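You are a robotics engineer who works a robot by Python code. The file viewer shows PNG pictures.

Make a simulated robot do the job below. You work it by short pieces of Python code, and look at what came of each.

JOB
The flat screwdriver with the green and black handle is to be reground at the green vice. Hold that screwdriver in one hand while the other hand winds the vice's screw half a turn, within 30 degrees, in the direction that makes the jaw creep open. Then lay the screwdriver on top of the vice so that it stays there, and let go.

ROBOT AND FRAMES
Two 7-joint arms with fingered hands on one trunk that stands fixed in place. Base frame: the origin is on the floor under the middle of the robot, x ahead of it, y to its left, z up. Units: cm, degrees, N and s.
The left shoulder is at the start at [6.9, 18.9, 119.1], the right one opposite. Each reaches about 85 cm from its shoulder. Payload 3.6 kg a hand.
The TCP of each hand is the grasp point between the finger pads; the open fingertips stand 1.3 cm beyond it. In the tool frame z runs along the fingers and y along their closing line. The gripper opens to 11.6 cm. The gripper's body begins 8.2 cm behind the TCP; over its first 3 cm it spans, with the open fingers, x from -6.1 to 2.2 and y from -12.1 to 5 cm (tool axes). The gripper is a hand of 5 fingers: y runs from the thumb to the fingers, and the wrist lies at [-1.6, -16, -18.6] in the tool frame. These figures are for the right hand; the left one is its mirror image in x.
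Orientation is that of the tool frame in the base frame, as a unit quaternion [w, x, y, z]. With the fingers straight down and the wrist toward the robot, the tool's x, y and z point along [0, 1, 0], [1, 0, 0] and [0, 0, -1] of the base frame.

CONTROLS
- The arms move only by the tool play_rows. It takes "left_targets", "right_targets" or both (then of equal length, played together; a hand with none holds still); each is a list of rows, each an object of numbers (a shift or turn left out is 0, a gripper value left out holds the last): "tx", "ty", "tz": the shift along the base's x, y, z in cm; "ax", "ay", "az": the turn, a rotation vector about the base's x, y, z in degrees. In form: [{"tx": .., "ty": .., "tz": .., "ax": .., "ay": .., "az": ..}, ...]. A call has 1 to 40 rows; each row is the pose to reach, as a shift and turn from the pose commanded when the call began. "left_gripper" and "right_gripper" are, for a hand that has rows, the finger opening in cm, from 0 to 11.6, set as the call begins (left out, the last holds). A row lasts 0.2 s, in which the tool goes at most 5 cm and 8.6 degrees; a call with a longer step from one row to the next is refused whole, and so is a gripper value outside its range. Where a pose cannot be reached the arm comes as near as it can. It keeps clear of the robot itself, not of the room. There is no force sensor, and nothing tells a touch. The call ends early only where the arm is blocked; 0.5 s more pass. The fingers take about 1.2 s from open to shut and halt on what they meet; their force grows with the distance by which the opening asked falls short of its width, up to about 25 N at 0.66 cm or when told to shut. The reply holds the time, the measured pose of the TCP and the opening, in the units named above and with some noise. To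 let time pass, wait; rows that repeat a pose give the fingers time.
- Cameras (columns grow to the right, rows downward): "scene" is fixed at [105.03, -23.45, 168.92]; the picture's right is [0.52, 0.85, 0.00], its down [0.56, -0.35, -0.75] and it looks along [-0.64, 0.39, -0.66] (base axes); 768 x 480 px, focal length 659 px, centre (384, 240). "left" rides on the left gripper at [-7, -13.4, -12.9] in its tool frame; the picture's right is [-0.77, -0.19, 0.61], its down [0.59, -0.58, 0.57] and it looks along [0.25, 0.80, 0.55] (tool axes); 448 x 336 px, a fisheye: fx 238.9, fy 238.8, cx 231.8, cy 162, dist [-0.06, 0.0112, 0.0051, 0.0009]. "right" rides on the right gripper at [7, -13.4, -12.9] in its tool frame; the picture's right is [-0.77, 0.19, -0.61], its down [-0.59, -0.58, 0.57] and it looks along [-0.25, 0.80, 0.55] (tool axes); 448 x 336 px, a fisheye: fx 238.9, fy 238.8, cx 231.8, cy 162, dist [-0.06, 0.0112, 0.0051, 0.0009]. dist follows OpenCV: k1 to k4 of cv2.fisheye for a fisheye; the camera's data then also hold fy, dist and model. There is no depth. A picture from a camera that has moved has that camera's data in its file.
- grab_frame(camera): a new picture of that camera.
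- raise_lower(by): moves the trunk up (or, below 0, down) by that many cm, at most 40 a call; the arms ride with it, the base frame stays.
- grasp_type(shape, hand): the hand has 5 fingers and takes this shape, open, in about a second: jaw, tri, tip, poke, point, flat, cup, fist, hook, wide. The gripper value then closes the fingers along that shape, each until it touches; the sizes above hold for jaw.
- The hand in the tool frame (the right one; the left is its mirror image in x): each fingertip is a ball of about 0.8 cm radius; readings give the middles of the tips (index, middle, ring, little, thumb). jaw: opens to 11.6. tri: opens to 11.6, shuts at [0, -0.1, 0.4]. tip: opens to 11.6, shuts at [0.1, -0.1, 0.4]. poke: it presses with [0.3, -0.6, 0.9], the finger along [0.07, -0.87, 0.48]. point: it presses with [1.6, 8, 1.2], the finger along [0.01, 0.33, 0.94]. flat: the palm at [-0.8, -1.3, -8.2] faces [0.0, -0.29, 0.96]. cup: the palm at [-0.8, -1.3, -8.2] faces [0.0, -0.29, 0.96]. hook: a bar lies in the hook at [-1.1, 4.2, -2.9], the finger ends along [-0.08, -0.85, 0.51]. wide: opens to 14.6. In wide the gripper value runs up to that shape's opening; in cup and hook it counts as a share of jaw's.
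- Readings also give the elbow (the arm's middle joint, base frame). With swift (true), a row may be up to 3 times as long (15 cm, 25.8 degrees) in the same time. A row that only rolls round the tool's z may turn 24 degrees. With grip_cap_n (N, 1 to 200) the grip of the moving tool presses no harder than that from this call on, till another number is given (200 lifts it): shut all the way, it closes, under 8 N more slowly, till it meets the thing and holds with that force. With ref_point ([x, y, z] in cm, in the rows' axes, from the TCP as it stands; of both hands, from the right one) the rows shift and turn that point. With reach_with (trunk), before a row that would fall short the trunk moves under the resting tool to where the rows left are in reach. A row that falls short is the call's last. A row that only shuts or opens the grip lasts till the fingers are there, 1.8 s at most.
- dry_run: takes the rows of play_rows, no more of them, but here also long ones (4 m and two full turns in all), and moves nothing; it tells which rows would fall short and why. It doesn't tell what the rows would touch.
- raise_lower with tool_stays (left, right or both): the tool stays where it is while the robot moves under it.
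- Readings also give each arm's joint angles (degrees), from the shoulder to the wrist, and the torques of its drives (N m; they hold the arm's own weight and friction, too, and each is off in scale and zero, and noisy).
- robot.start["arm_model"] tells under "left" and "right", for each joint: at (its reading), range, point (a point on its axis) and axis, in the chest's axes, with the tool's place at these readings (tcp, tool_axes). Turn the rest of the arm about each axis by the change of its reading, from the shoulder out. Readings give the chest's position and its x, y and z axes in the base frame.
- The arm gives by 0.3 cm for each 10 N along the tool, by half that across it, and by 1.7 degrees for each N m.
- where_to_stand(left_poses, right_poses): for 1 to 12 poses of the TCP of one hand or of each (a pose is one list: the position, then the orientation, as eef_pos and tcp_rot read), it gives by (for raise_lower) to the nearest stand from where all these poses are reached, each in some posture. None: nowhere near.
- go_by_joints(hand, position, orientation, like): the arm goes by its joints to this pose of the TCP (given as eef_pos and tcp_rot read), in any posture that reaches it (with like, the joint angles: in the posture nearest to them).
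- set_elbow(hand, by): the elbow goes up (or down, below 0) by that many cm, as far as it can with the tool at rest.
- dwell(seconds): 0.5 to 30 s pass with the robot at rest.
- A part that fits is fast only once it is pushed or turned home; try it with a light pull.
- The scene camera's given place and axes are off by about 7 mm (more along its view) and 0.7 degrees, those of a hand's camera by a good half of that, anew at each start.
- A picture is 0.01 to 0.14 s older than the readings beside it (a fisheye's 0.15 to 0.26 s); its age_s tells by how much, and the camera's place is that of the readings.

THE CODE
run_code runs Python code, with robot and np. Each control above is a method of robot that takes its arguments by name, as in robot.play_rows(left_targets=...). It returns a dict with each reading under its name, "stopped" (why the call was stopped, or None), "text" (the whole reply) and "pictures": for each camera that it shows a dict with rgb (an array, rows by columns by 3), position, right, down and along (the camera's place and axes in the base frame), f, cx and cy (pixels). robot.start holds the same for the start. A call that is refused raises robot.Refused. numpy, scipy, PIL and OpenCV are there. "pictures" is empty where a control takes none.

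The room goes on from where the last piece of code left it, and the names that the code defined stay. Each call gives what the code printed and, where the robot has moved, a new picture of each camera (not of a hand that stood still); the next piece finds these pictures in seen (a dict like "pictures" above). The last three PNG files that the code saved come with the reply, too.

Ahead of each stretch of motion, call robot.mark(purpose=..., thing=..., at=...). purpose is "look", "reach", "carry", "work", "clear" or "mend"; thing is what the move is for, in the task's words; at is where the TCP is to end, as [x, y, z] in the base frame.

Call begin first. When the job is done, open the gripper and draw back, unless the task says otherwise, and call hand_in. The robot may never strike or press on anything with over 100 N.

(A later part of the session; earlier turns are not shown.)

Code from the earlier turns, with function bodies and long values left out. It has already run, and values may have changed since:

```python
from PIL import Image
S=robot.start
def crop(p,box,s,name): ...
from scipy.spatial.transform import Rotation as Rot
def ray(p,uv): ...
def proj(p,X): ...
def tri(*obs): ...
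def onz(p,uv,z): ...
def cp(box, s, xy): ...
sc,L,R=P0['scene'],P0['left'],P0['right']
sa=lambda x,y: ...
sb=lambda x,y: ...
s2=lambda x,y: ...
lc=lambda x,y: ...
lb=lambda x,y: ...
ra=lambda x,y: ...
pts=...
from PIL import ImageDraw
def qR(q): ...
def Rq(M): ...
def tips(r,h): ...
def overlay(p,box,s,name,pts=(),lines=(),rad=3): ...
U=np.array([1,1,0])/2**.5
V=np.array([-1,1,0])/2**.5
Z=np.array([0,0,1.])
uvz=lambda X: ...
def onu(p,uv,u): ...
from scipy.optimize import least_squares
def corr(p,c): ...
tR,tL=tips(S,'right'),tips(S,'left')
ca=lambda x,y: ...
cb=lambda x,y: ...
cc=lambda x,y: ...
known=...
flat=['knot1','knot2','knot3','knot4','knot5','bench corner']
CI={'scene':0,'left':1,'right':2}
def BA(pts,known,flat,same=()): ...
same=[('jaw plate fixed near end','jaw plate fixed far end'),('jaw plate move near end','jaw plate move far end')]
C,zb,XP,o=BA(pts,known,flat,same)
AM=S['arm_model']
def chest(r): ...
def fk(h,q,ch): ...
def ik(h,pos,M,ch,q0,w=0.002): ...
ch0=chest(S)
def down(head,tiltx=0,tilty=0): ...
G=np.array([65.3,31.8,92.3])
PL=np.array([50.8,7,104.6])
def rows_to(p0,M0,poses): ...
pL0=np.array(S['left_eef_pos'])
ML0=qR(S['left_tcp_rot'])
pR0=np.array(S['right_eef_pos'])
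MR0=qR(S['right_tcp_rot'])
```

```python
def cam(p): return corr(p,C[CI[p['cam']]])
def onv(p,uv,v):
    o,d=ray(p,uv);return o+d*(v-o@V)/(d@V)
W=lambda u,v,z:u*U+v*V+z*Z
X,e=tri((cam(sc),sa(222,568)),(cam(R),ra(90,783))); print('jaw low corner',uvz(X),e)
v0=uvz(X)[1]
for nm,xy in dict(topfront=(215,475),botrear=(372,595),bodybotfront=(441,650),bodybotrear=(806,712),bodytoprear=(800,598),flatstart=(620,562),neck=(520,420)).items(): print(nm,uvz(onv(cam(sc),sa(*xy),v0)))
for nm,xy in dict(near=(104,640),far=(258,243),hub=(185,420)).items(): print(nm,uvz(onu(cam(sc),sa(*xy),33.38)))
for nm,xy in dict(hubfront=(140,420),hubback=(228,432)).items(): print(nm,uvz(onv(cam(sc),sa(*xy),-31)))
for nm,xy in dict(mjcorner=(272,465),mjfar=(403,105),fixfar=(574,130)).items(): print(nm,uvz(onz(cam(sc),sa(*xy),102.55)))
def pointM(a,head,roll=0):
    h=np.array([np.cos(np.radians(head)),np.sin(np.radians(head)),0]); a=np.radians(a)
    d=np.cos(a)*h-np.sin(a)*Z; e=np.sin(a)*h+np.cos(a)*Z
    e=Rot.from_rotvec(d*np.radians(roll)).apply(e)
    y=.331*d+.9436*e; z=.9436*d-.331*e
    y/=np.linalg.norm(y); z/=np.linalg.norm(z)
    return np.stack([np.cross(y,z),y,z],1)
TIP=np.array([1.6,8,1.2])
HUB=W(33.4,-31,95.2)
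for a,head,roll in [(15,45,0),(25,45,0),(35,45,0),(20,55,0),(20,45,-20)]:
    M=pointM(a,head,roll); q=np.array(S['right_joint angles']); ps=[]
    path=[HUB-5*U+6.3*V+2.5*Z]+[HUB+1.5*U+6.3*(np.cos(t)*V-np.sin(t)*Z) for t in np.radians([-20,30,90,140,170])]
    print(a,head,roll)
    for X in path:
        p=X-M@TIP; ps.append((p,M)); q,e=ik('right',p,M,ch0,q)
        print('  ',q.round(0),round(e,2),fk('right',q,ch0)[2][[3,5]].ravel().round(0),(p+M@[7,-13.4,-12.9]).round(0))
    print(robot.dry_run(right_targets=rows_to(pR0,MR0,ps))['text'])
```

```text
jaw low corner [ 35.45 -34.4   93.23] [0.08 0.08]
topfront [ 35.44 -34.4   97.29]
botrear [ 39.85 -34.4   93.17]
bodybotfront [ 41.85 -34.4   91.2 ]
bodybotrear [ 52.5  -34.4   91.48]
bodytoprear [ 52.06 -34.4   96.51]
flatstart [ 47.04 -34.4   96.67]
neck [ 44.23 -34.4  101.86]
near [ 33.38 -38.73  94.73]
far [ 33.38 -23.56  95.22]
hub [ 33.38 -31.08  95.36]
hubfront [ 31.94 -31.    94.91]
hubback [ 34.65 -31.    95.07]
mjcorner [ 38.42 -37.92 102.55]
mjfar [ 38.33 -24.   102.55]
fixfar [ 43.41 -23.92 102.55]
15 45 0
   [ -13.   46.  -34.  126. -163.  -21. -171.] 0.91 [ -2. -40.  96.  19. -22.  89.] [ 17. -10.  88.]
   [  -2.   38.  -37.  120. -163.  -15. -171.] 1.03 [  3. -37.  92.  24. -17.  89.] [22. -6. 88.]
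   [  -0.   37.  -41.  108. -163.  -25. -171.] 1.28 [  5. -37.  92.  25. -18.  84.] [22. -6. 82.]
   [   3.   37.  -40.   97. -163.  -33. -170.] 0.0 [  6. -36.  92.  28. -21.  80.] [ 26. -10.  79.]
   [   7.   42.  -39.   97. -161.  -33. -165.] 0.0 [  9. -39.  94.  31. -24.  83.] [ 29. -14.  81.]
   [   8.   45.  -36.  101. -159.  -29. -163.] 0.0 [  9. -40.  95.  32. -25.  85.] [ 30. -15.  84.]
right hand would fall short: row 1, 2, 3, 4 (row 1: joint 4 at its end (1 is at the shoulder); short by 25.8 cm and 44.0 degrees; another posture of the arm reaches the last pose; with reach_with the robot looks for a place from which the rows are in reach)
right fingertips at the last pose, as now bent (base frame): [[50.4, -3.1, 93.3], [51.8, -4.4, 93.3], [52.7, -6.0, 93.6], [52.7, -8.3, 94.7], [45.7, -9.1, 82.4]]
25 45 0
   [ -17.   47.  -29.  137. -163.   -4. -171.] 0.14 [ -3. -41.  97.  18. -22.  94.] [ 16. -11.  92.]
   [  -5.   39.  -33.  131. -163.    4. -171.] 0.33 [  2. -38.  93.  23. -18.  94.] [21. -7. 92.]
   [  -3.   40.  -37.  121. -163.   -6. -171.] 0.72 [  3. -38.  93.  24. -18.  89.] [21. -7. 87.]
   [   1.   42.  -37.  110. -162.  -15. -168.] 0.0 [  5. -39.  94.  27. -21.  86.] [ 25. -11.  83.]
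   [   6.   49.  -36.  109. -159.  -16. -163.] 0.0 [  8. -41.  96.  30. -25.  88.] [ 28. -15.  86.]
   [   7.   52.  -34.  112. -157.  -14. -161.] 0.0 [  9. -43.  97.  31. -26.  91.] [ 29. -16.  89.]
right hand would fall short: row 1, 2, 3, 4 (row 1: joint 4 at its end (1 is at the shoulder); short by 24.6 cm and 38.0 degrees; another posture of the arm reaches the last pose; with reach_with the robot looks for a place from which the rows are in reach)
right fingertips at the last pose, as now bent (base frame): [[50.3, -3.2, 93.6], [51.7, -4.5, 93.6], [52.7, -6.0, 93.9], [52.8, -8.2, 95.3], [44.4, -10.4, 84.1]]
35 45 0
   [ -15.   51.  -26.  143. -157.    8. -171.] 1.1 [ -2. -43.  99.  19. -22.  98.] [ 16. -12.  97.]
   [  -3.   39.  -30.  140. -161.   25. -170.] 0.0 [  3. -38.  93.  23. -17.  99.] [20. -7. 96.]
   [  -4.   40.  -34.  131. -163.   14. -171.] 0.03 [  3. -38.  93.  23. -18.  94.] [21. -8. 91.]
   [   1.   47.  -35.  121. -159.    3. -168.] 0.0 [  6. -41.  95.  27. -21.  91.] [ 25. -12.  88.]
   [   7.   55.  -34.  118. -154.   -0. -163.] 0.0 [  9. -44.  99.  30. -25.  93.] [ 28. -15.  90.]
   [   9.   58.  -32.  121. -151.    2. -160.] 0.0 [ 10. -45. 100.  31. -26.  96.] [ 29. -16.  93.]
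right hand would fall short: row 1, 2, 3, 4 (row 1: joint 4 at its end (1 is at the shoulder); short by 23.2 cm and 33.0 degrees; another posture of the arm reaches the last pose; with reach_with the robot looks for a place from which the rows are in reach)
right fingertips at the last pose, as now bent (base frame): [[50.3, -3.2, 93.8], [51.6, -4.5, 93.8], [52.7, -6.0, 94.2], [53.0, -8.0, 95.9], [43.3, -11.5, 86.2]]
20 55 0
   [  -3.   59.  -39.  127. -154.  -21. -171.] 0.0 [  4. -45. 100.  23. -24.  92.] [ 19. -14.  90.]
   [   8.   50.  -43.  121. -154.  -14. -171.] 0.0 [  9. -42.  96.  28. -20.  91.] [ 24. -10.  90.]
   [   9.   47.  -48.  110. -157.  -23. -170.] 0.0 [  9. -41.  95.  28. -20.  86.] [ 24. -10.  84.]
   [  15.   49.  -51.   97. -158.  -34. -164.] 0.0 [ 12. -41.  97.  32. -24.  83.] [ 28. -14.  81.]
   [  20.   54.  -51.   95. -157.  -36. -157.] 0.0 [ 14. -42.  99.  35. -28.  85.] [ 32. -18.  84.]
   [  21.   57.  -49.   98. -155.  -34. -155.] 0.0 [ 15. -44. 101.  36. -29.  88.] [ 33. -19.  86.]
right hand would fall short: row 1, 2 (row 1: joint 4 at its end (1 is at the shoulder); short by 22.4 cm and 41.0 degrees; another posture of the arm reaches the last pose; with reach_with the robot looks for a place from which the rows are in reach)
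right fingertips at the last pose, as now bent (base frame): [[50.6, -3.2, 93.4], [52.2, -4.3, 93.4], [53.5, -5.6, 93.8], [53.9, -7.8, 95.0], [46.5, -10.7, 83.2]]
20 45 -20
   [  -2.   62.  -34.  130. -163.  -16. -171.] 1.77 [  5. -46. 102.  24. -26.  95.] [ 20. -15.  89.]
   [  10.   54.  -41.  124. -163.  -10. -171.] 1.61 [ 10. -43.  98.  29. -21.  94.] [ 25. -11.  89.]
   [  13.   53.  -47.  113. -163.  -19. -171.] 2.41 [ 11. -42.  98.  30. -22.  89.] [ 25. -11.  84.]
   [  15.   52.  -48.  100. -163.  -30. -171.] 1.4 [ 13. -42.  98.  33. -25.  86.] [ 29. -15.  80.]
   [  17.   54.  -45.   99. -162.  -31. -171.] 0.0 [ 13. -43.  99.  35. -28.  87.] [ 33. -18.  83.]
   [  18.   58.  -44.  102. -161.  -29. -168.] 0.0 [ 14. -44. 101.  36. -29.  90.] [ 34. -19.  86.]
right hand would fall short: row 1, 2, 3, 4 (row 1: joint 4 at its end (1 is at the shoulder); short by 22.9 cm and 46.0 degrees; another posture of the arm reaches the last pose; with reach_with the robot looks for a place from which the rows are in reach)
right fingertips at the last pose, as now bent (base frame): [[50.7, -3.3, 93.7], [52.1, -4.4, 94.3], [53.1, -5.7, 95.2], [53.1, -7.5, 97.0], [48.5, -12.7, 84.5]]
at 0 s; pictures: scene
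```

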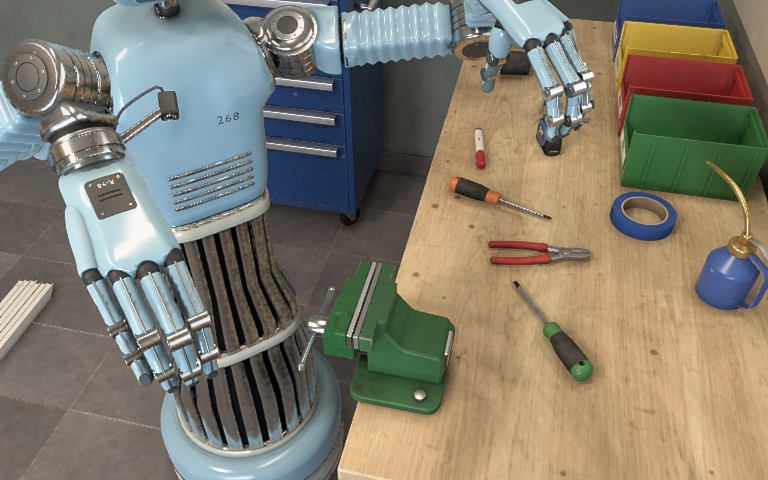

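```python
from scipy.spatial.transform import Slerp
def bez(Pts,t):
    Pts=[np.array(p,float) for p in Pts]
    while len(Pts)>1: Pts=[(1-t)*a+t*b for a,b in zip(Pts[:-1],Pts[1:])]
    return Pts[0]
def sl(M0,M1,t): return Slerp([0,1],Rot.from_matrix([M0,M1]))(float(np.clip(t,0,1))).as_matrix()
def ease(t): return 0.35*t+0.65*t*t*(3-2*t)
def curve(Pts,M0,M1,n,rs=1.0,r0=0.0):
    return [(bez(Pts,ease(i/n)),sl(M0,M1,(ease(i/n)-r0)/(rs-r0))) for i in range(1,n+1)]
def steps(p0,M0,ps):
    A=[(p0,M0)]+list(ps)
    return max(np.linalg.norm(b[0]-a[0]) for a,b in zip(A,A[1:])),max(np.degrees(Rot.from_matrix(b[1]@a[1].T).magnitude()) for a,b in zip(A,A[1:]))
HUB=W(33.4,-31.1,95.05)
for a,head,roll in [(30,60,0),(35,60,10),(40,55,0),(40,60,10),(45,55,10),(35,70,10),(30,65,20)]:
    M=pointM(a,head,roll); q=np.array(S['right_joint angles']); d=M@[0,.331,.9436]
    X0=HUB+5.8*V+2.3*Z-3.5*d
    p1=X0-M@TIP
    ps=curve([pR0,pR0+[-2,0,-16],p1-9*U-3*V+2*Z,p1],MR0,M,10)
    ps+=[(HUB+2*d+5.8*(np.cos(t)*V-np.sin(t)*Z)-M@TIP,M) for t in np.radians([-20,30,90,140,170])]
    Q=[]
    for p,Mi in ps:
        q,e=ik('right',p,Mi,ch0,q); Q.append(np.r_[q,e])
    Q=np.array(Q); print(a,head,roll,'\n min',Q.min(0).round(0),'\n max',Q.max(0).round(0),'q6',Q[:,5].round(0))
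    print(robot.dry_run(right_targets=rows_to(pR0,MR0,ps))['text'].split('\n')[0])
```

```text
30 60 0 
 min [  -8.   58.  -62.  100. -151.  -30. -169.    0.] 
 max [  77.   85.   -4.  143. -116.   86. -124.    0.] q6 [ 86.  76.  61.  46.  33.  28.  14.   1.  -6. -11.  -7. -14. -26. -30. -29.]
every row is in reach
35 60 10 
 min [  -8.   53.  -57.  109. -143.  -17. -171.    0.] 
 max [  77.   85.   -0.  143. -115.   86. -122.    1.] q6 [ 86.  77.  65.  50.  52.  38.  24.  15.  13.   8.  10.   1. -12. -17. -17.]
right hand would fall short: row 6, 7, 8, 9 (row 6: joint 4 at its end (1 is at the shoulder); short by 4.9 cm and 7.0 degrees; another posture of the arm reaches the last pose; with reach_with the robot looks for a place from which the rows are in reach)
40 55 0 
 min [  -4.   55.  -56.  111. -147.  -10. -171.    0.] 
 max [  78.   86.   -0.  143. -115.   87. -125.    2.] q6 [ 87.  78.  66.  52.  57.  41.  24.  15.  14.  17.  18.   9.  -4. -10. -10.]
right hand would fall short: row 6, 7, 8, 9, 10, 11 (row 6: joint 4 at its end (1 is at the shoulder); short by 5.5 cm and 8.0 degrees; another posture of the arm reaches the last pose; with reach_with the robot looks for a place from which the rows are in reach)
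40 60 10 
 min [  -5.   52.  -59.  110. -141.  -11. -171.    0.] 
 max [  78.   85.   -0.  143. -115.   87. -124.    2.] q6 [ 87.  78.  66.  53.  56.  41.  30.  18.  18.  20.  21.  10.  -4. -11. -11.]
right hand would fall short: row 6, 7, 8, 9, 10 (row 6: joint 4 at its end (1 is at the shoulder); short by 5.2 cm and 8.0 degrees; another posture of the arm reaches the last pose; with reach_with the robot looks for a place from which the rows are in reach)
45 55 10 
 min [  -1.   43.  -40.  110. -146.    8. -171.    0.] 
 max [  78.   84.   -0.  143. -112.   87. -122.    4.] q6 [87. 79. 69. 58. 68. 49. 42. 25. 23. 26. 39. 28. 14.  8.  8.]
right hand would fall short: row 5, 6, 7, 8, 9, 10, 11, 12 (row 5: joint 4 at its end (1 is at the shoulder); short by 1.2 cm and 1.0 degrees; another posture of the arm reaches the last pose; with reach_with the robot looks for a place from which the rows are in reach)
35 70 10 
 min [   3.   63.  -68.   99. -159.  -30. -147.    0.] 
 max [  77.   87.  -14.  141. -115.   86. -130.    0.] q6 [ 86.  76.  62.  45.  30.  18.   7.  -2.  -8. -12.  -7. -13. -24. -30. -30.]
every row is in reach
30 65 20 
 min [ -11.   53.  -61.  106. -139.  -24. -171.    0.] 
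 max [  77.   84.   -1.  143. -115.   86. -120.    1.] q6 [ 86.  77.  64.  49.  38.  35.  25.  14.   3.  -3.   2.  -8. -20. -24. -23.]
right hand would fall short: row 6, 7 (row 6: joint 4 at its end (1 is at the shoulder); short by 3.8 cm and 5.0 degrees; another posture of the arm reaches the last pose; with reach_with the robot looks for a place from which the rows are in reach)
at 0 s; pictures: scene
```

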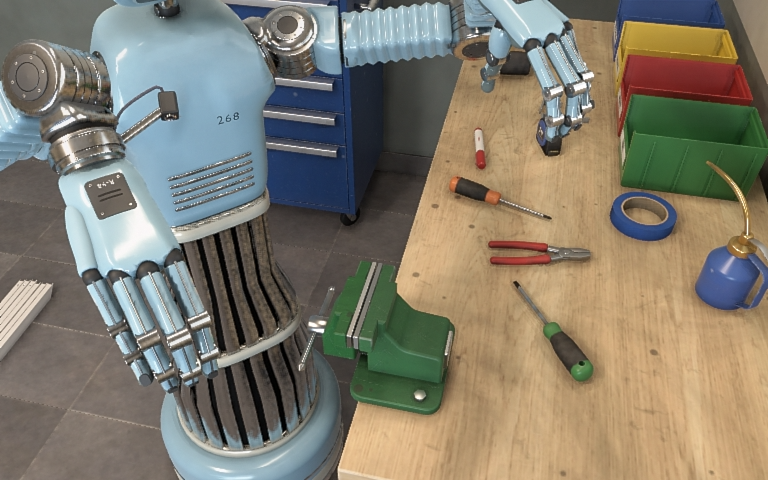

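```python
from scipy.ndimage import map_coordinates
def rectify(p,A,B,s0,s1,w,res=40):
    # picture resampled on the plane through axis A->B that faces the camera
    a=(B-A)/np.linalg.norm(B-A); n=np.cross(a,p['position']-A); n/=np.linalg.norm(n)
    ss=np.arange(s0,s1,1/res); ts=np.arange(-w,w,1/res)
    Pp=A+ss[None,:,None]*a+ts[:,None,None]*n
    uv=proj(p,Pp.reshape(-1,3))
    im=np.stack([map_coordinates(p['rgb'][...,c].astype(float),[uv[:,1],uv[:,0]],order=3,mode='nearest') for c in range(3)],-1).reshape(len(ts),len(ss),3)
    im=Image.fromarray(np.clip(im,0,255).astype(np.uint8)); d=ImageDraw.Draw(im)
    for s in range(int(np.ceil(s0)),int(s1)+1):
        x=(s-s0)*res; d.line([x,0,x,10],fill=(255,0,0)); d.text((x+2,10),str(s),fill=(0,0,255))
        for t in range(-int(w),int(w)+1): d.ellipse([x-1,(t+w)*res-1,x+1,(t+w)*res+1],fill=(255,0,0))
    return im
def stack(ims,name):
    o=Image.new('RGB',(max(i.width for i in ims),sum(i.height for i in ims))); y=0
    for i in ims: o.paste(i,(0,y)); y+=i.height
    o.save(name)
A,e1=tri((cam(sc),sb(225,258)),(cam(L),lc(377,740)))
B,e2=tri((cam(sc),sb(560,702)),(cam(L),lc(309,411)))
print(A,e1,B,e2,np.linalg.norm(B-A))
stack([rectify(cam(sc),A,B,-1,24,3,50),rectify(cam(L),A,B,-1,24,3,50)],'a.png')
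```

```text
[51.17 35.19 90.87] [0.03 0.03] [70.74 30.86 91.96] [0.04 0.04] 20.07113679525072
at 0 s; pictures: a.png
```

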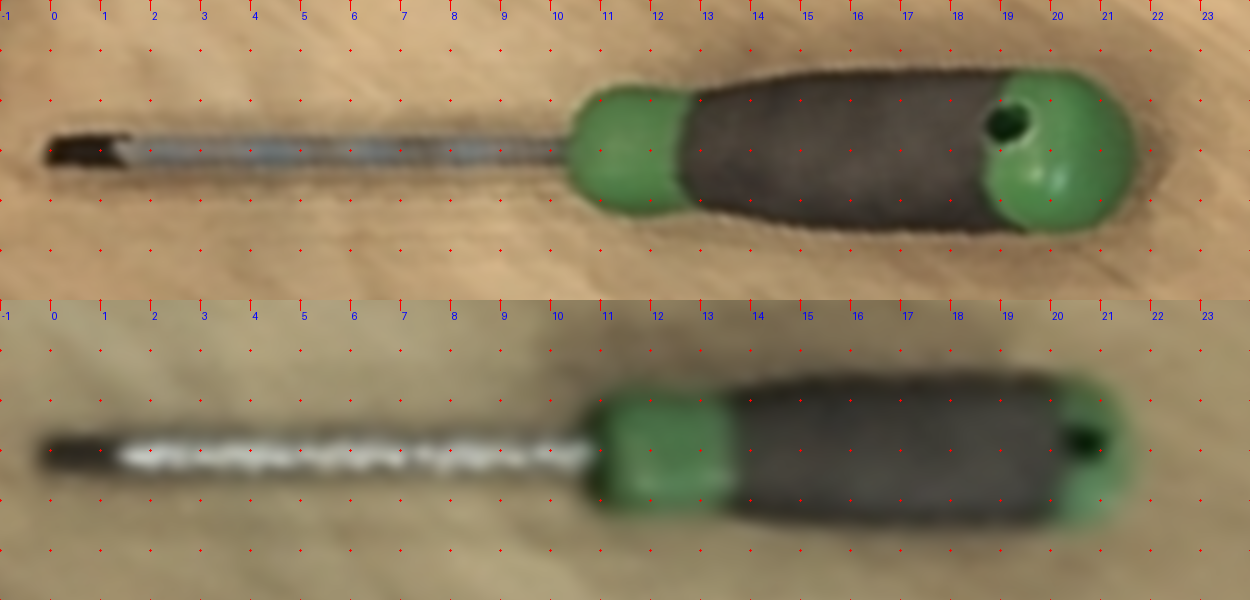

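```python
sdA,sdB=A.copy(),B.copy(); sda=(B-A)/np.linalg.norm(B-A)
hd=np.degrees(np.arctan2(sda[1],sda[0]))+90; print(hd)
Gc=A+15.7*sda; Mg=down(hd,0,-11)
PRE=Gc+7.5*Z
ps=curve([pL0,pL0+[6,1,-5],PRE+9*Z,PRE],ML0,Mg,14,rs=0.97)
print(steps(pL0,ML0,ps),PRE)
dr=robot.dry_run(left_targets=rows_to(pL0,ML0,ps+[(Gc,Mg)]))['text']; print(dr)
assert dr.startswith('every row')
robot.mark(purpose='reach',thing='screwdriver with the green and black handle',at=[round(float(x),1) for x in Gc+0.35*Z])
r=robot.grasp_type(shape='tri',hand='left')
r=robot.play_rows(left_targets=rows_to(pL0,ML0,ps),left_gripper=7.0)
print(r['text'])
cmdL=(PRE.copy(),Mg.copy())
```

```text
77.54774201244528
(np.float64(3.2039350838691987), np.float64(7.584041150564915)) [66.48 31.81 99.22]
every row is in reach
left fingertips at the last pose, as now bent (base frame): [[68.7, 38.1, 91.4], [66.9, 38.5, 91.0], [65.1, 38.9, 91.2], [63.2, 39.3, 92.8], [65.0, 25.3, 91.3]]
t: 4.3
left_eef_pos: [66.41, 31.79, 99.14]
left_tcp_rot: [0.094, 0.108, 0.99, -0.01]
left_gripper_width: 6.97
left_shape: tri
left_fingertips: [[-0.99, 4.3, 0.5], [1.02, 4.33, 0.41], [2.6, -2.73, -5.1], [3.67, -2.94, -6.04], [-0.01, -4.41, 0.46]]
left_joint angles: [67.8, 42.3, -42.0, 75.1, 17.6, -110.8, 104.0]
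left_joint torques: [18.1, 7.52, 5.37, 2.97, -1.17, 0.05, 0.1]
left_elbow: [33.8, 32.49, 111.25]
right_eef_pos: [58.95, -18.59, 120.62]
right_tcp_rot: [0.0, 0.707, 0.707, 0.0]
right_gripper_width: 11.59
right_shape: jaw
right_fingertips: [[0.83, 6.62, 0.56], [-1.02, 6.59, 0.55], [-2.75, 6.57, -0.04], [-4.46, 6.63, -2.01], [0.01, -6.72, 0.37]]
right_joint angles: [83.4, 67.4, -36.5, 105.8, -115.0, 92.0, -129.8]
right_joint torques: [15.74, 4.41, 9.74, -0.52, -1.08, -1.17, -0.05]
right_elbow: [28.54, -40.44, 123.91]
left joints allow a turn about the tool's z of: [90.0, -30.0]
trunk travel left (down, up): [-37.5, 38.7]
chest position: [2.98, 0.06, 118.27]
chest axes: [[0.9953, 0.0, -0.0964], [0.0, 1.0, 0.0001], [0.0964, -0.0001, 0.9953]]
at 4 s; pictures: scene, left
```

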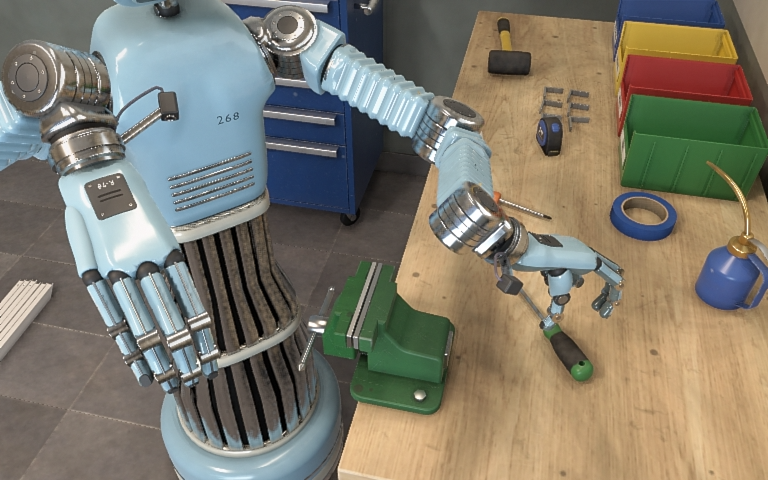

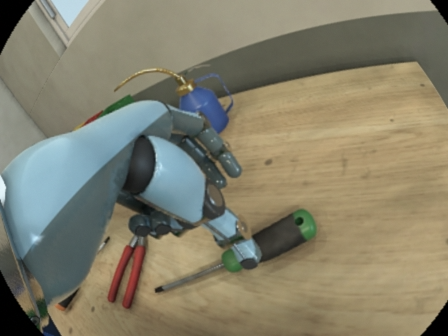

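```python
r1=r
def grab(c):
    p=robot.grab_frame(camera=c)['pictures'][c]; p['cam']=c; return p
L1=grab('left'); sc1=grab('scene')
t1=tips(r1,'left')
overlay(cam(L1),(100,140,340,320),5,'a.png',list(t1)+[A,B,XP['knot4'],XP['plier pivot'],XP['plier end'],XP['sd hole']],[[A,B]])
overlay(cam(sc1),(490,230,640,390),6,'b.png',list(t1))
stack([rectify(cam(L1),A,B,-1,24,3,50)],'c.png')
```

```text
at 4 s; pictures: a.png, b.png, c.png
```

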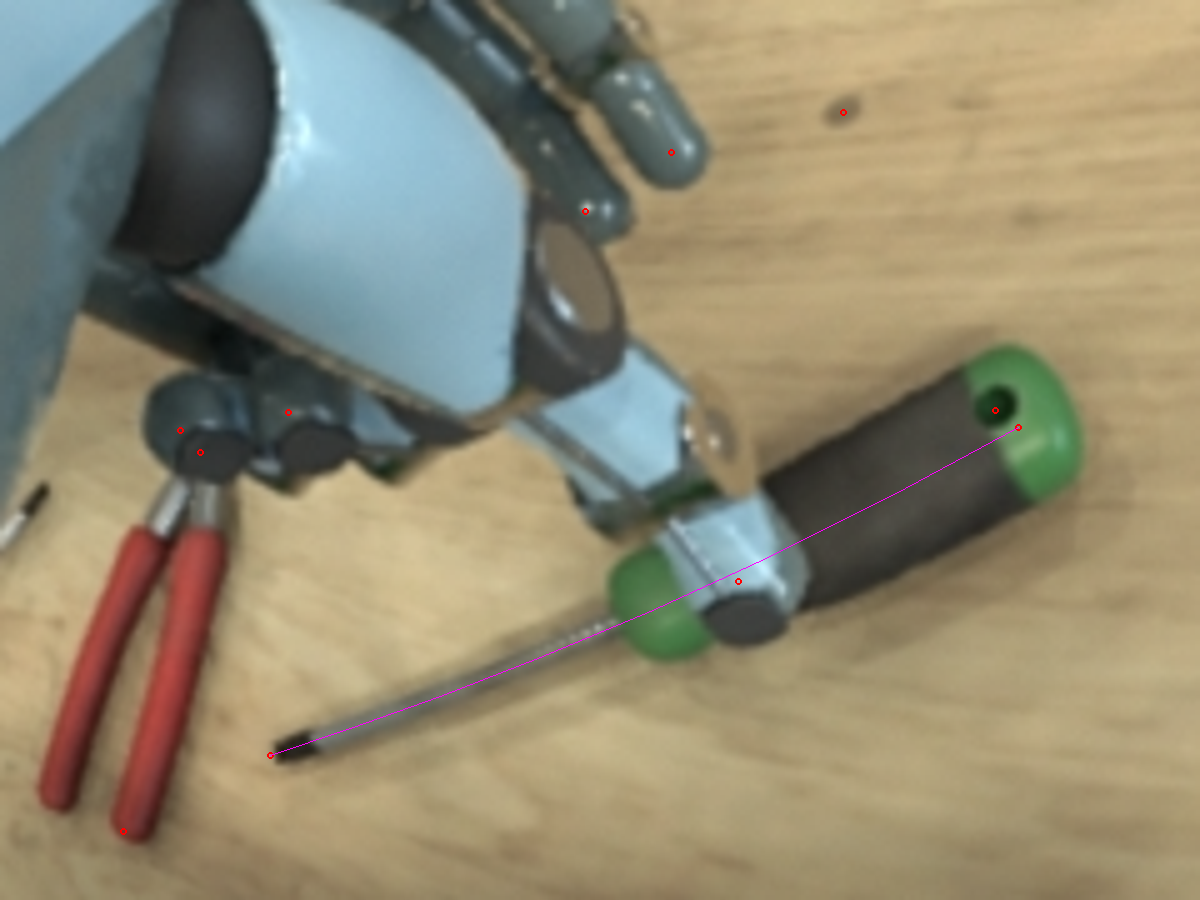

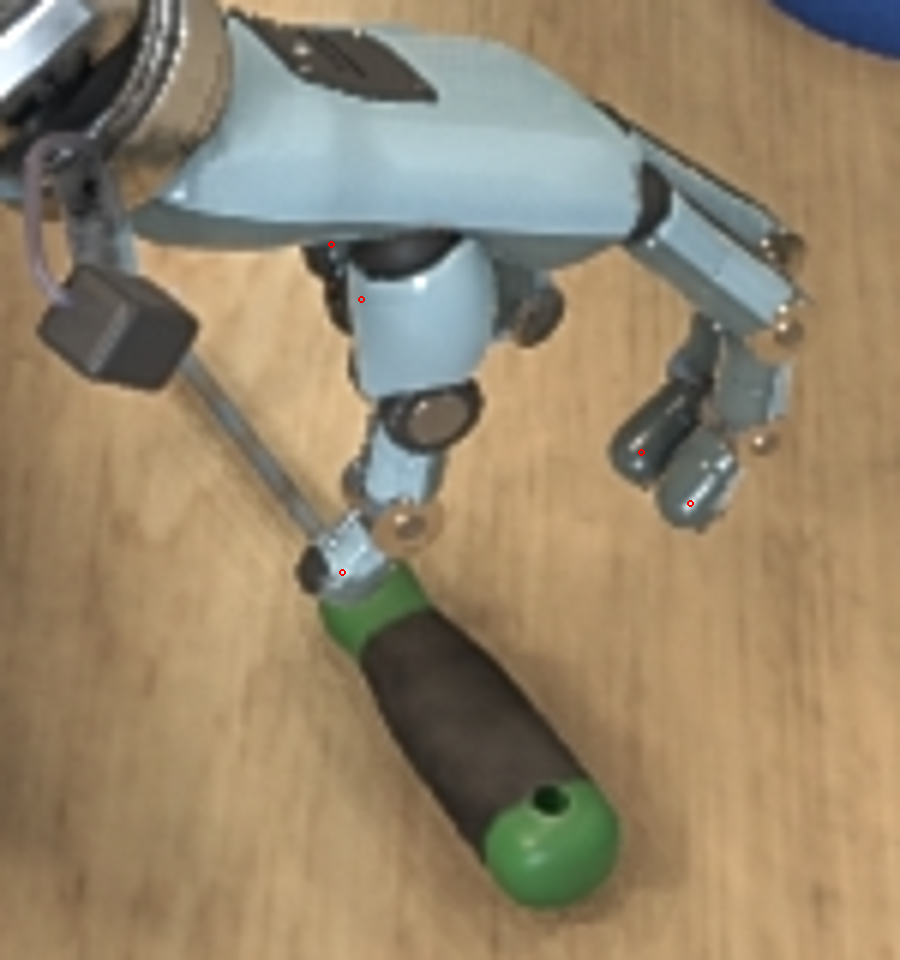

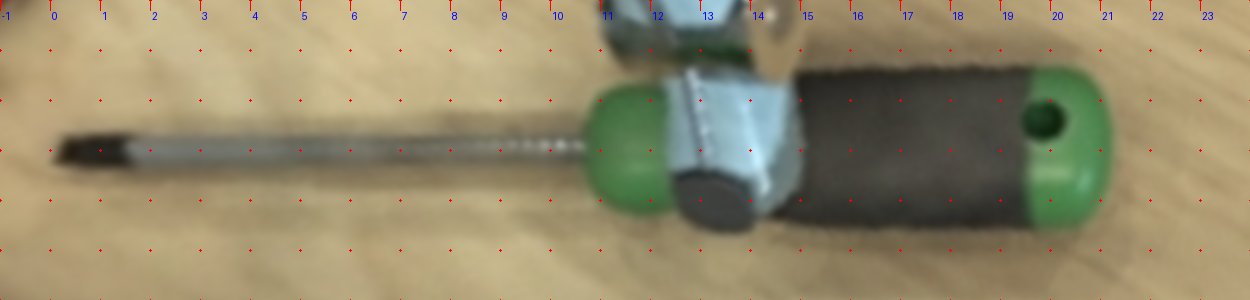

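```python
la=lambda x,y:cp((100,140),5,(x,y)); sb1=lambda x,y:cp((490,230),6,(x,y))
pts['sd tip'].append((L1,la(277,754))); pts['sd hole'].append((L1,la(996,405))); pts['knot4'].append((L1,la(842,111)))
pts.pop('sd neck')
known=known[:-1]+[(L1,la(672,152),t1[0],1.0),(L1,la(598,208),t1[1],1.5),(sc1,sb1(688,497),t1[0],1.0),(sc1,sb1(640,452),t1[1],1.0)]
C,zb,XP,o=BA(pts,known,flat,same); print(C,zb,XP['sd tip'],XP['sd hole'])
A,_=tri((cam(sc),sb(225,258)),(cam(L),lc(377,740)),(cam(L1),la(277,754)))
B,e=tri((cam(sc),sb(560,702)),(cam(L),lc(309,411)),(cam(L1),la(1018,427))); print(A,B,e)
sda=(B-A)/np.linalg.norm(B-A); Gc=A+15.7*sda; GP=Gc+0.3*Z; print(GP)
assert np.linalg.norm(GP-[66.48,31.81,92.02])<0.4
ps=curve([cmdL[0],GP],Mg,Mg,5)
r=robot.play_rows(left_targets=rows_to(*cmdL,ps),left_gripper=5.6)
cmdL=(GP.copy(),Mg.copy())
print(r['stopped'],r['left_eef_pos'],r['left_gripper_width'])
if r['stopped'] is None and np.linalg.norm(np.array(r['left_eef_pos'])-GP)<0.3:
    r=robot.play_rows(left_targets=[dict(tx=0)],left_gripper=0)
print(r['text'])
```

```text
[[-0.17  0.15  0.04 -0.59  0.22  0.38]
 [ 0.    0.15  0.94 -0.26  0.   -0.09]
 [ 0.05 -0.17  0.21  0.01  0.18  0.08]] 90.15224435183113 [51.15 35.29 90.68] [70.47 30.73 93.29]
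[51.15 35.29 90.7 ] [70.75 30.94 91.85] [0.03 0.07 0.05]
[66.46 31.89 91.9 ]
None [66.2, 32.04, 91.8] 5.62
t: 5.8
left_eef_pos: [66.2, 32.04, 91.8]
left_tcp_rot: [0.094, 0.108, 0.99, -0.01]
left_gripper_width: 5.62
left_shape: tri
left_fingertips: [[-0.84, 3.65, 0.5], [0.99, 3.59, 0.39], [2.54, -2.64, -5.05], [3.67, -2.94, -6.04], [-0.02, -3.67, 0.48]]
left_joint angles: [62.2, 39.9, -44.6, 72.5, 15.4, -104.5, 108.8]
left_joint torques: [18.26, 6.82, 4.97, 2.84, -1.22, -0.1, -0.01]
left_elbow: [32.57, 31.95, 107.73]
right_eef_pos: [58.94, -18.59, 120.62]
right_tcp_rot: [0.0, 0.707, 0.707, 0.0]
right_gripper_width: 11.59
right_shape: jaw
right_fingertips: [[0.83, 6.62, 0.56], [-1.02, 6.59, 0.55], [-2.75, 6.57, -0.04], [-4.46, 6.63, -2.01], [0.01, -6.72, 0.37]]
right_joint angles: [83.5, 67.5, -36.5, 105.8, -115.0, 92.0, -129.9]
right_joint torques: [16.58, 4.48, 9.5, -0.53, -1.17, -1.16, 0.02]
right_elbow: [28.54, -40.44, 123.91]
left joints allow a turn about the tool's z of: [90.0, -30.0]
trunk travel left (down, up): [-37.5, 38.7]
chest position: [2.98, 0.07, 118.25]
chest axes: [[0.9953, 0.0, -0.0965], [0.0, 1.0, 0.0], [0.0965, 0.0, 0.9953]]
at 6 s; pictures: scene, left
```

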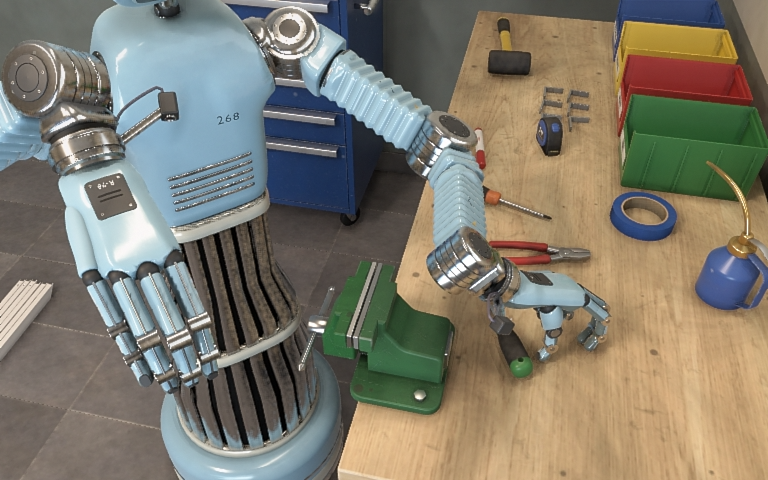

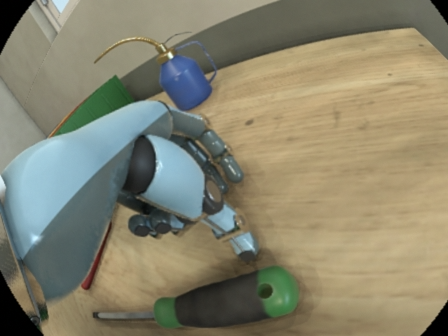

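```python
r2=r
L2a=seen['left']; L2a['cam']='left'
L2=grab('left'); sc2=grab('scene')
print(np.abs(L2['rgb'].astype(float)-L2a['rgb'])[260:330,90:300].mean(), np.abs(L2['rgb'].astype(float)-L2a['rgb'])[160:230,290:400].mean())
t2=tips(r2,'left')
overlay(cam(L2),(70,176,320,336),5,'a.png',list(t2)+[XP['plier end']],[[A,B]])
overlay(cam(sc2),(460,230,630,400),6,'b.png',list(t2),[[A,B]])
```

```text
3.8964852607709752 6.144978354978355
at 6 s; pictures: a.png, b.png
```

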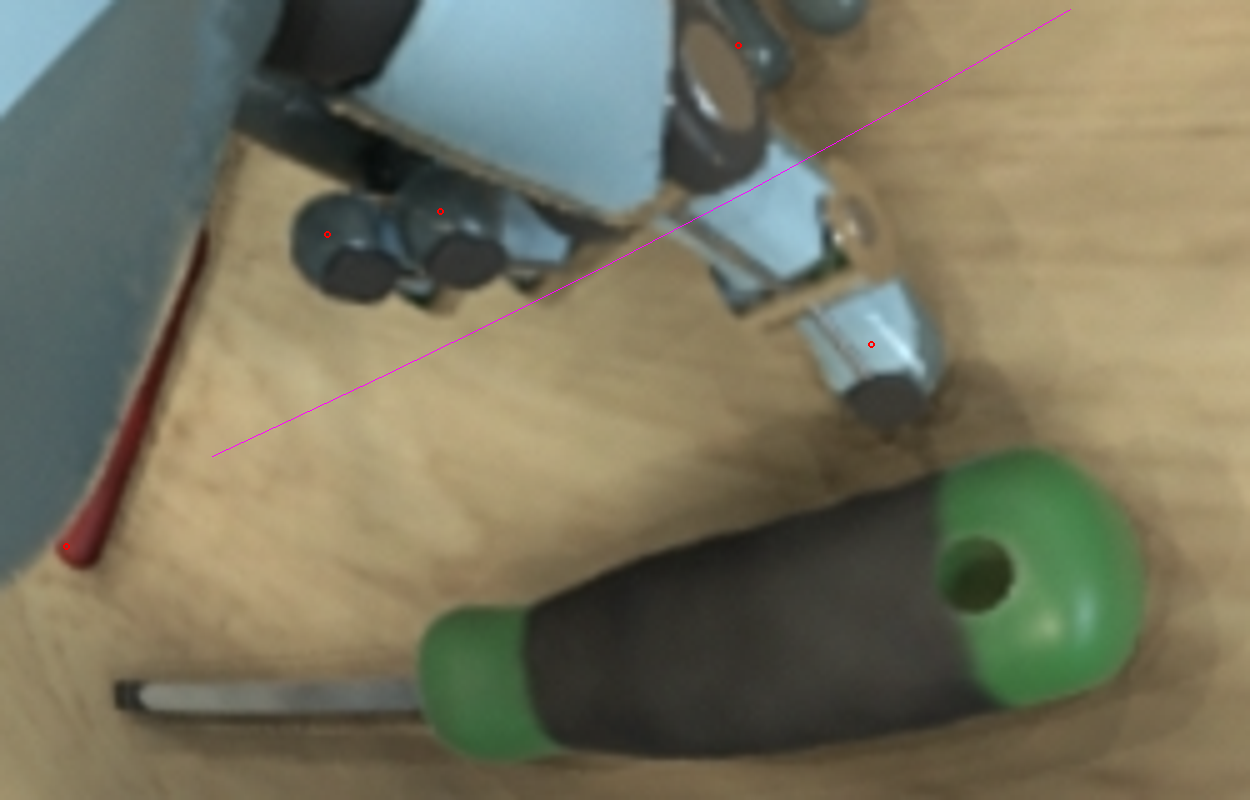

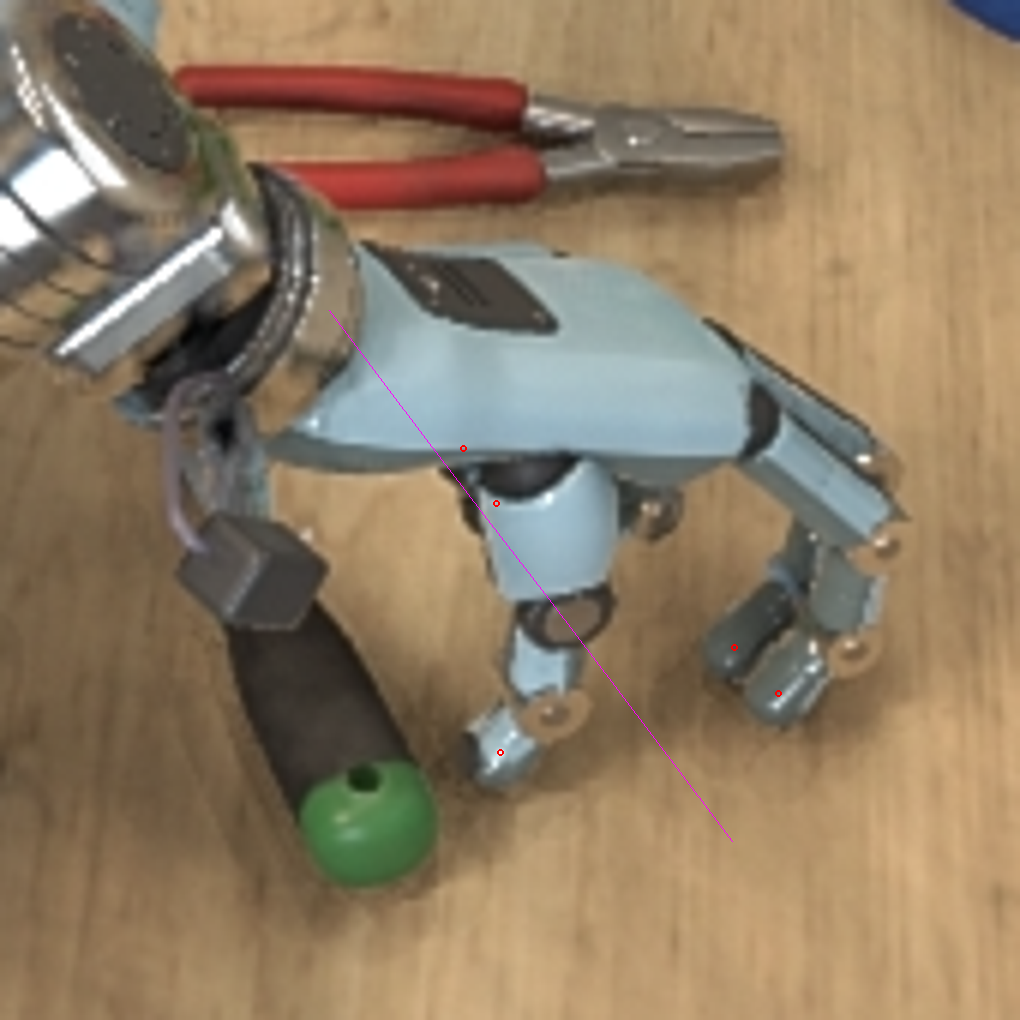

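```python
l2=lambda x,y:cp((70,176),5,(x,y)); s2b=lambda x,y:cp((460,230),6,(x,y))
H,e=tri((cam(sc2),s2b(364,777)),(cam(L2),l2(976,575))); print('hole',H,e)
A2=onz(cam(L2),l2(116,695),A[2]); print('tip',A2)
B2,e=tri((cam(sc2),s2b(368,820)),(cam(L2),l2(1010,582))); print('butt',B2,e)
print(onz(cam(sc2),s2b(368,820),B[2]),onz(cam(L2),l2(1010,582),B[2]),np.linalg.norm(B2-A2))
stack([rectify(cam(sc2),A2,B2,-1,24,3,50),rectify(cam(L2),A2,B2,-1,24,3,50)],'a.png')
d1=sc2['rgb'].astype(float); crop(sc2,(280,230,620,430),4,'b.png')
```

```text
hole [65.64 23.45 93.87] [0.04 0.04]
tip [47.03 30.51 90.7 ]
butt [65.54 24.05 91.69] [0.04 0.04]
[65.63 23.99 91.85] [65.54 23.95 91.85] 19.628882444512715
at 6 s; pictures: a.png, b.png
```

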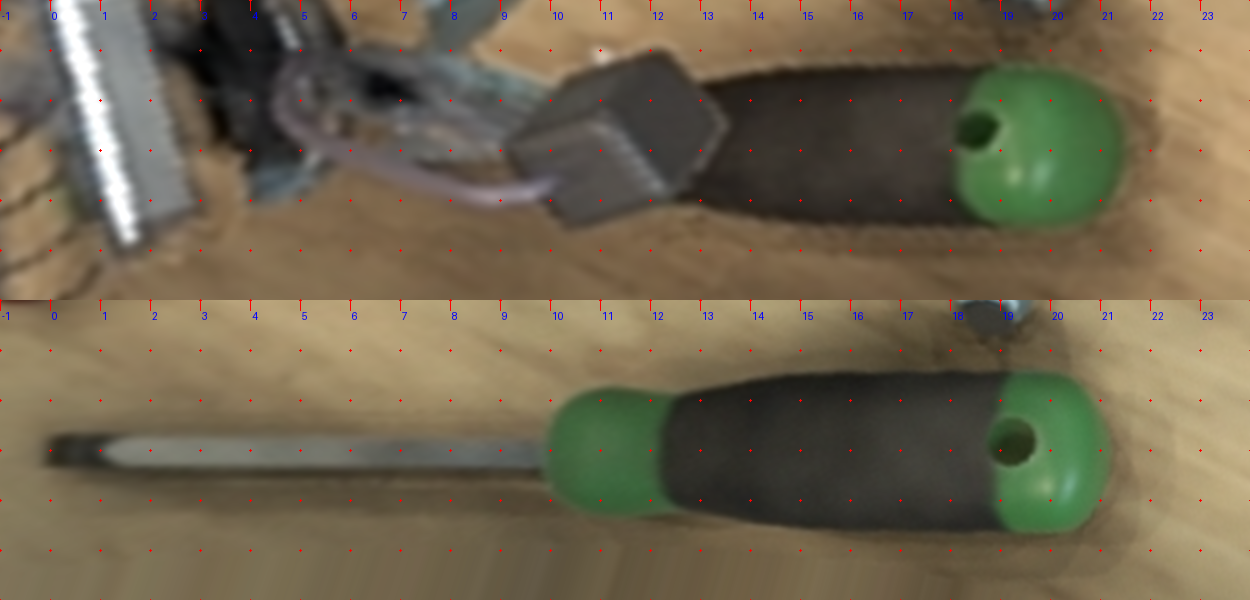

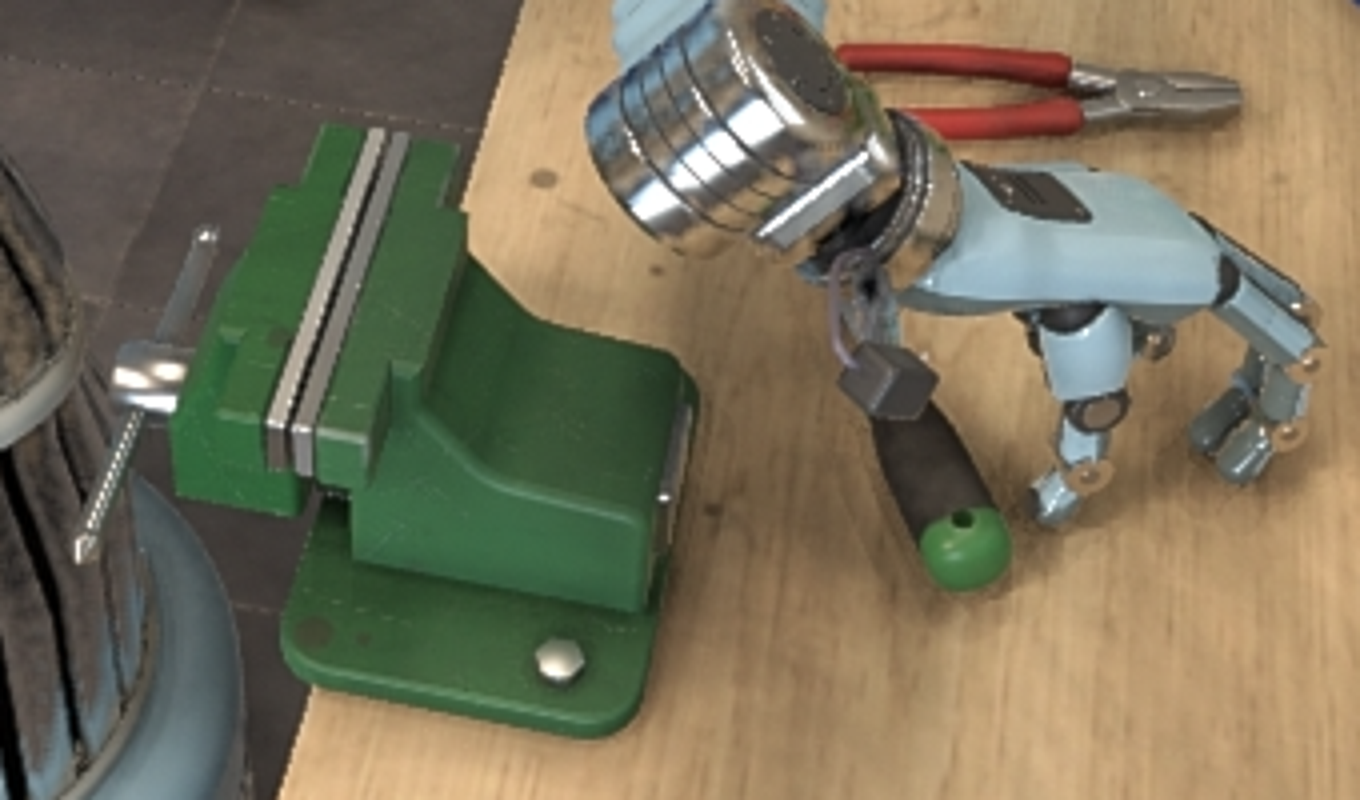

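```python
def axes_of(h,q,ch):
    m=AM[h]; Rm=np.eye(3); out=[]
    for i in range(7):
        a=np.array(m['axis'][i]); a/=np.linalg.norm(a); out.append(ch[1]@Rm@a)
        Rm=Rm@Rot.from_rotvec(a*np.radians(q[i]-m['at'][i])).as_matrix()
    return np.array(out)
def circ(c,a,rad,n=17):
    e1=np.cross(a,[0.3,0.2,1]); e1/=np.linalg.norm(e1); e2=np.cross(a,e1)
    return np.array([c+rad*(np.cos(t)*e1+np.sin(t)*e2) for t in np.linspace(0,2*np.pi,n)])
q2=np.array(r2['left_joint angles']); ch=chest(r2)
_,_,JP=fk('left',q2,ch); AX=axes_of('left',q2,ch); print(JP[3:],AX[4:])
w=JP[5]
overlay(cam(sc2),(400,130,580,340),5,'a.png',[w,JP[3]],[circ(w+4*AX[5],AX[5],3.5),circ(w-4*AX[5],AX[5],3.5),circ(w-7*AX[6],AX[6],3.5),[JP[3],w]])
a2=(B2-A2); a2[2]=0; a2/=np.linalg.norm(a2); hd2=np.degrees(np.arctan2(a2[1],a2[0]))+90
B2m=np.array([65.56,24.0,91.76]); Gc2=B2m-4.3*a2-0.23*Z; print(hd2,Gc2)
for tx,ty in [(0,-11),(-8,-11),(-10,-8),(-12,-11),(-10,-5)]:
    M=down(hd2,tx,ty); q,e=ik('left',Gc2+0.45*Z,M,ch,q2); _,_,JP=fk('left',q,ch); AX=axes_of('left',q,ch)
    cs=np.concatenate([circ(JP[5]+s*AX[5],AX[5],3.6) for s in (-4.3,4.3)])
    tp=np.array([[-.9,3.4,.5],[1,3.4,.4],[0,-3.4,.48]])@M.T
    print(tx,ty,q.round(0),'wrist',uvz(JP[5]),'lowest',uvz(cs[cs[:,2].argmin()]),'elbow',JP[3],'tips dz',tp[:,2])
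```

```text
[[ 32.99  32.24 107.93]
 [ 42.07  28.92 107.7 ]
 [ 57.83  17.5  109.85]
 [ 59.4   21.35 106.25]] [[-0.81  0.58 -0.11]
 [-0.32 -0.58 -0.75]
 [-0.28 -0.7   0.66]]
70.76109257853588 [61.5  25.42 91.53]
0 -11 [  58.   40.  -47.   92.   16. -114.  113.] wrist [ 44.8  -27.84 109.96] lowest [ 44.63 -28.44 104.39] elbow [ 31.8   33.01 106.24] tips dz [-0.32 -0.58 -0.47]
-8 -11 [  68.   43.  -66.   90.   23. -114.  126.] wrist [ 42.81 -29.31 107.6 ] lowest [ 42.69 -29.75 102.01] elbow [ 33.72  32.61 110.36] tips dz [ 0.15 -0.12 -0.93]
-10 -8 [  72.   42.  -72.   87.   28. -114.  127.] wrist [ 42.7  -30.37 107.17] lowest [ 42.85 -29.68 101.61] elbow [ 34.66  31.65 111.95] tips dz [ 0.22  0.06 -1.05]
-12 -11 [  73.   43.  -75.   89.   27. -114.  131.] wrist [ 41.94 -30.01 106.29] lowest [ 42.11 -29.62 100.7 ] elbow [ 34.69  31.71 112.16] tips dz [ 0.39  0.12 -1.15]
-10 -5 [  74.   42.  -73.   85.   30. -114.  125.] wrist [ 43.05 -31.1  107.35] lowest [ 42.56 -31.61 101.79] elbow [ 35.07  31.04 112.51] tips dz [ 0.18  0.11 -1.06]
at 6 s; pictures: a.png
```

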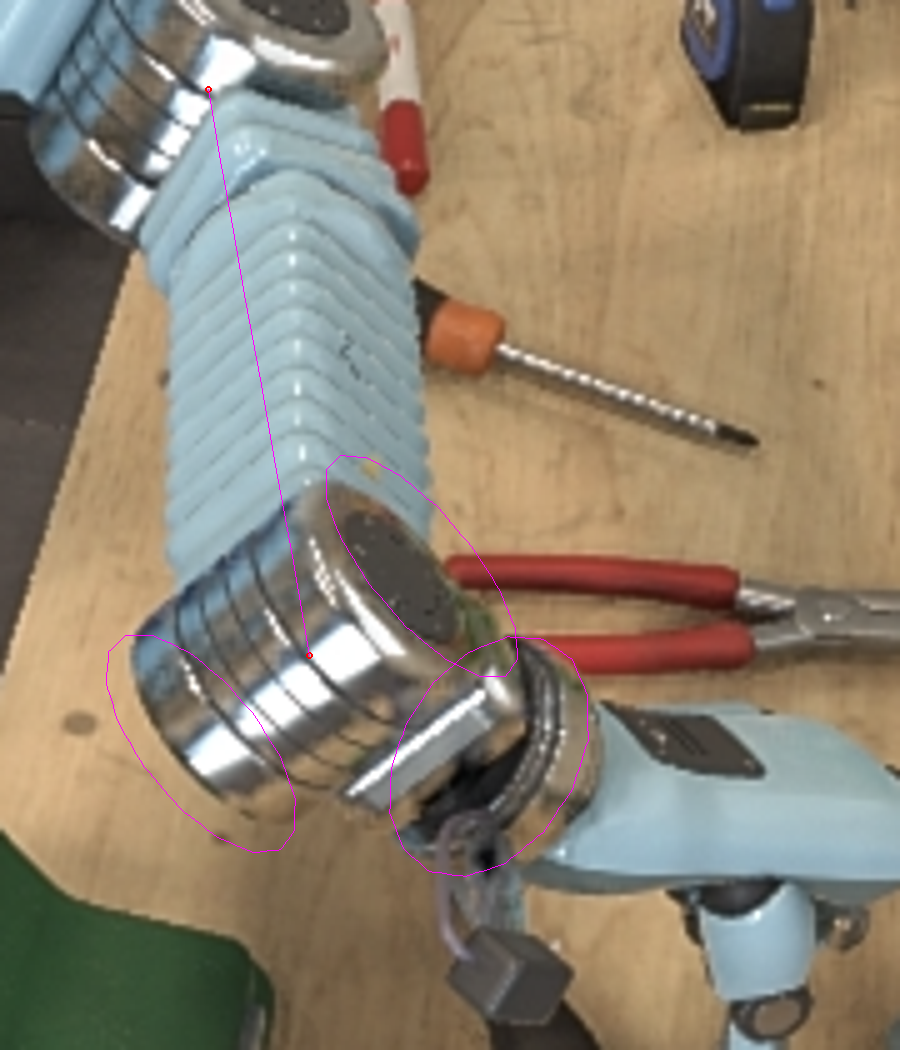

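```python
Mg2=down(hd2,5,-11); GP2=np.array([Gc2[0],Gc2[1],92.0])
ps=curve([cmdL[0],cmdL[0]+8*Z,GP2+8.5*Z,GP2],cmdL[1],Mg2,10,rs=0.8,r0=0.1)
print(steps(*cmdL,ps))
dr=robot.dry_run(left_targets=rows_to(*cmdL,ps))['text']; print(dr)
assert dr.startswith('every row')
robot.mark(purpose='mend',thing='screwdriver with the green and black handle',at=[round(float(x),1) for x in GP2])
r=robot.play_rows(left_targets=rows_to(*cmdL,ps),left_gripper=6.2)
cmdL=(GP2.copy(),Mg2.copy()); print(GP2); print(r['text'])
r3=r; L3=grab('left'); sc3=grab('scene'); t3=tips(r3,'left'); print(t3)
overlay(cam(L3),(90,130,340,310),5,'a.png',list(t3),[[A2,B2]])
overlay(cam(sc3),(330,200,610,420),4,'b.png',list(t3),[[A2,B2]])
```

```text
(np.float64(1.8392289383618534), np.float64(1.7176063990986667))
every row is in reach
left fingertips at the last pose, as now bent (base frame): [[63.5, 28.5, 91.4], [61.7, 29.1, 91.1], [57.4, 24.6, 96.7], [56.0, 24.8, 97.4], [60.2, 21.9, 91.8]]
[61.5  25.42 92.  ]
t: 8.2
left_eef_pos: [61.28, 25.23, 91.99]
left_tcp_rot: [0.087, 0.17, 0.98, -0.057]
left_gripper_width: 6.13
left_shape: tri
left_fingertips: [[-0.99, 3.8, 0.57], [1.01, 3.84, 0.38], [2.54, -2.64, -5.05], [3.67, -2.94, -6.04], [0.01, -3.88, 0.4]]
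left_joint angles: [57.4, 41.7, -43.2, 92.4, 20.0, -112.4, 111.4]
left_joint torques: [16.92, 6.27, 5.81, 3.27, -1.03, -0.23, 0.03]
left_elbow: [31.4, 33.56, 106.29]
right_eef_pos: [58.95, -18.59, 120.61]
right_tcp_rot: [0.0, 0.707, 0.707, 0.0]
right_gripper_width: 11.59
right_shape: jaw
right_fingertips: [[0.83, 6.62, 0.56], [-1.02, 6.59, 0.55], [-2.75, 6.57, -0.04], [-4.46, 6.63, -2.01], [0.01, -6.72, 0.37]]
right_joint angles: [83.4, 67.5, -36.5, 105.8, -115.0, 92.0, -129.8]
right_joint torques: [15.57, 4.69, 9.28, -0.79, -1.12, -1.15, -0.01]
right_elbow: [28.54, -40.44, 123.91]
left joints allow a turn about the tool's z of: [90.0, -50.0]
trunk travel left (down, up): [-37.5, 38.7]
chest position: [2.97, 0.06, 118.28]
chest axes: [[0.9954, 0.0, -0.0963], [0.0, 1.0, 0.0001], [0.0963, -0.0001, 0.9954]]
[[63.59 28.39 91.31]
 [61.72 29.1  91.11]
 [57.26 24.29 96.67]
 [55.96 24.52 97.44]
 [60.   21.55 91.92]]
at 8 s; pictures: scene, left, a.png, b.png
```

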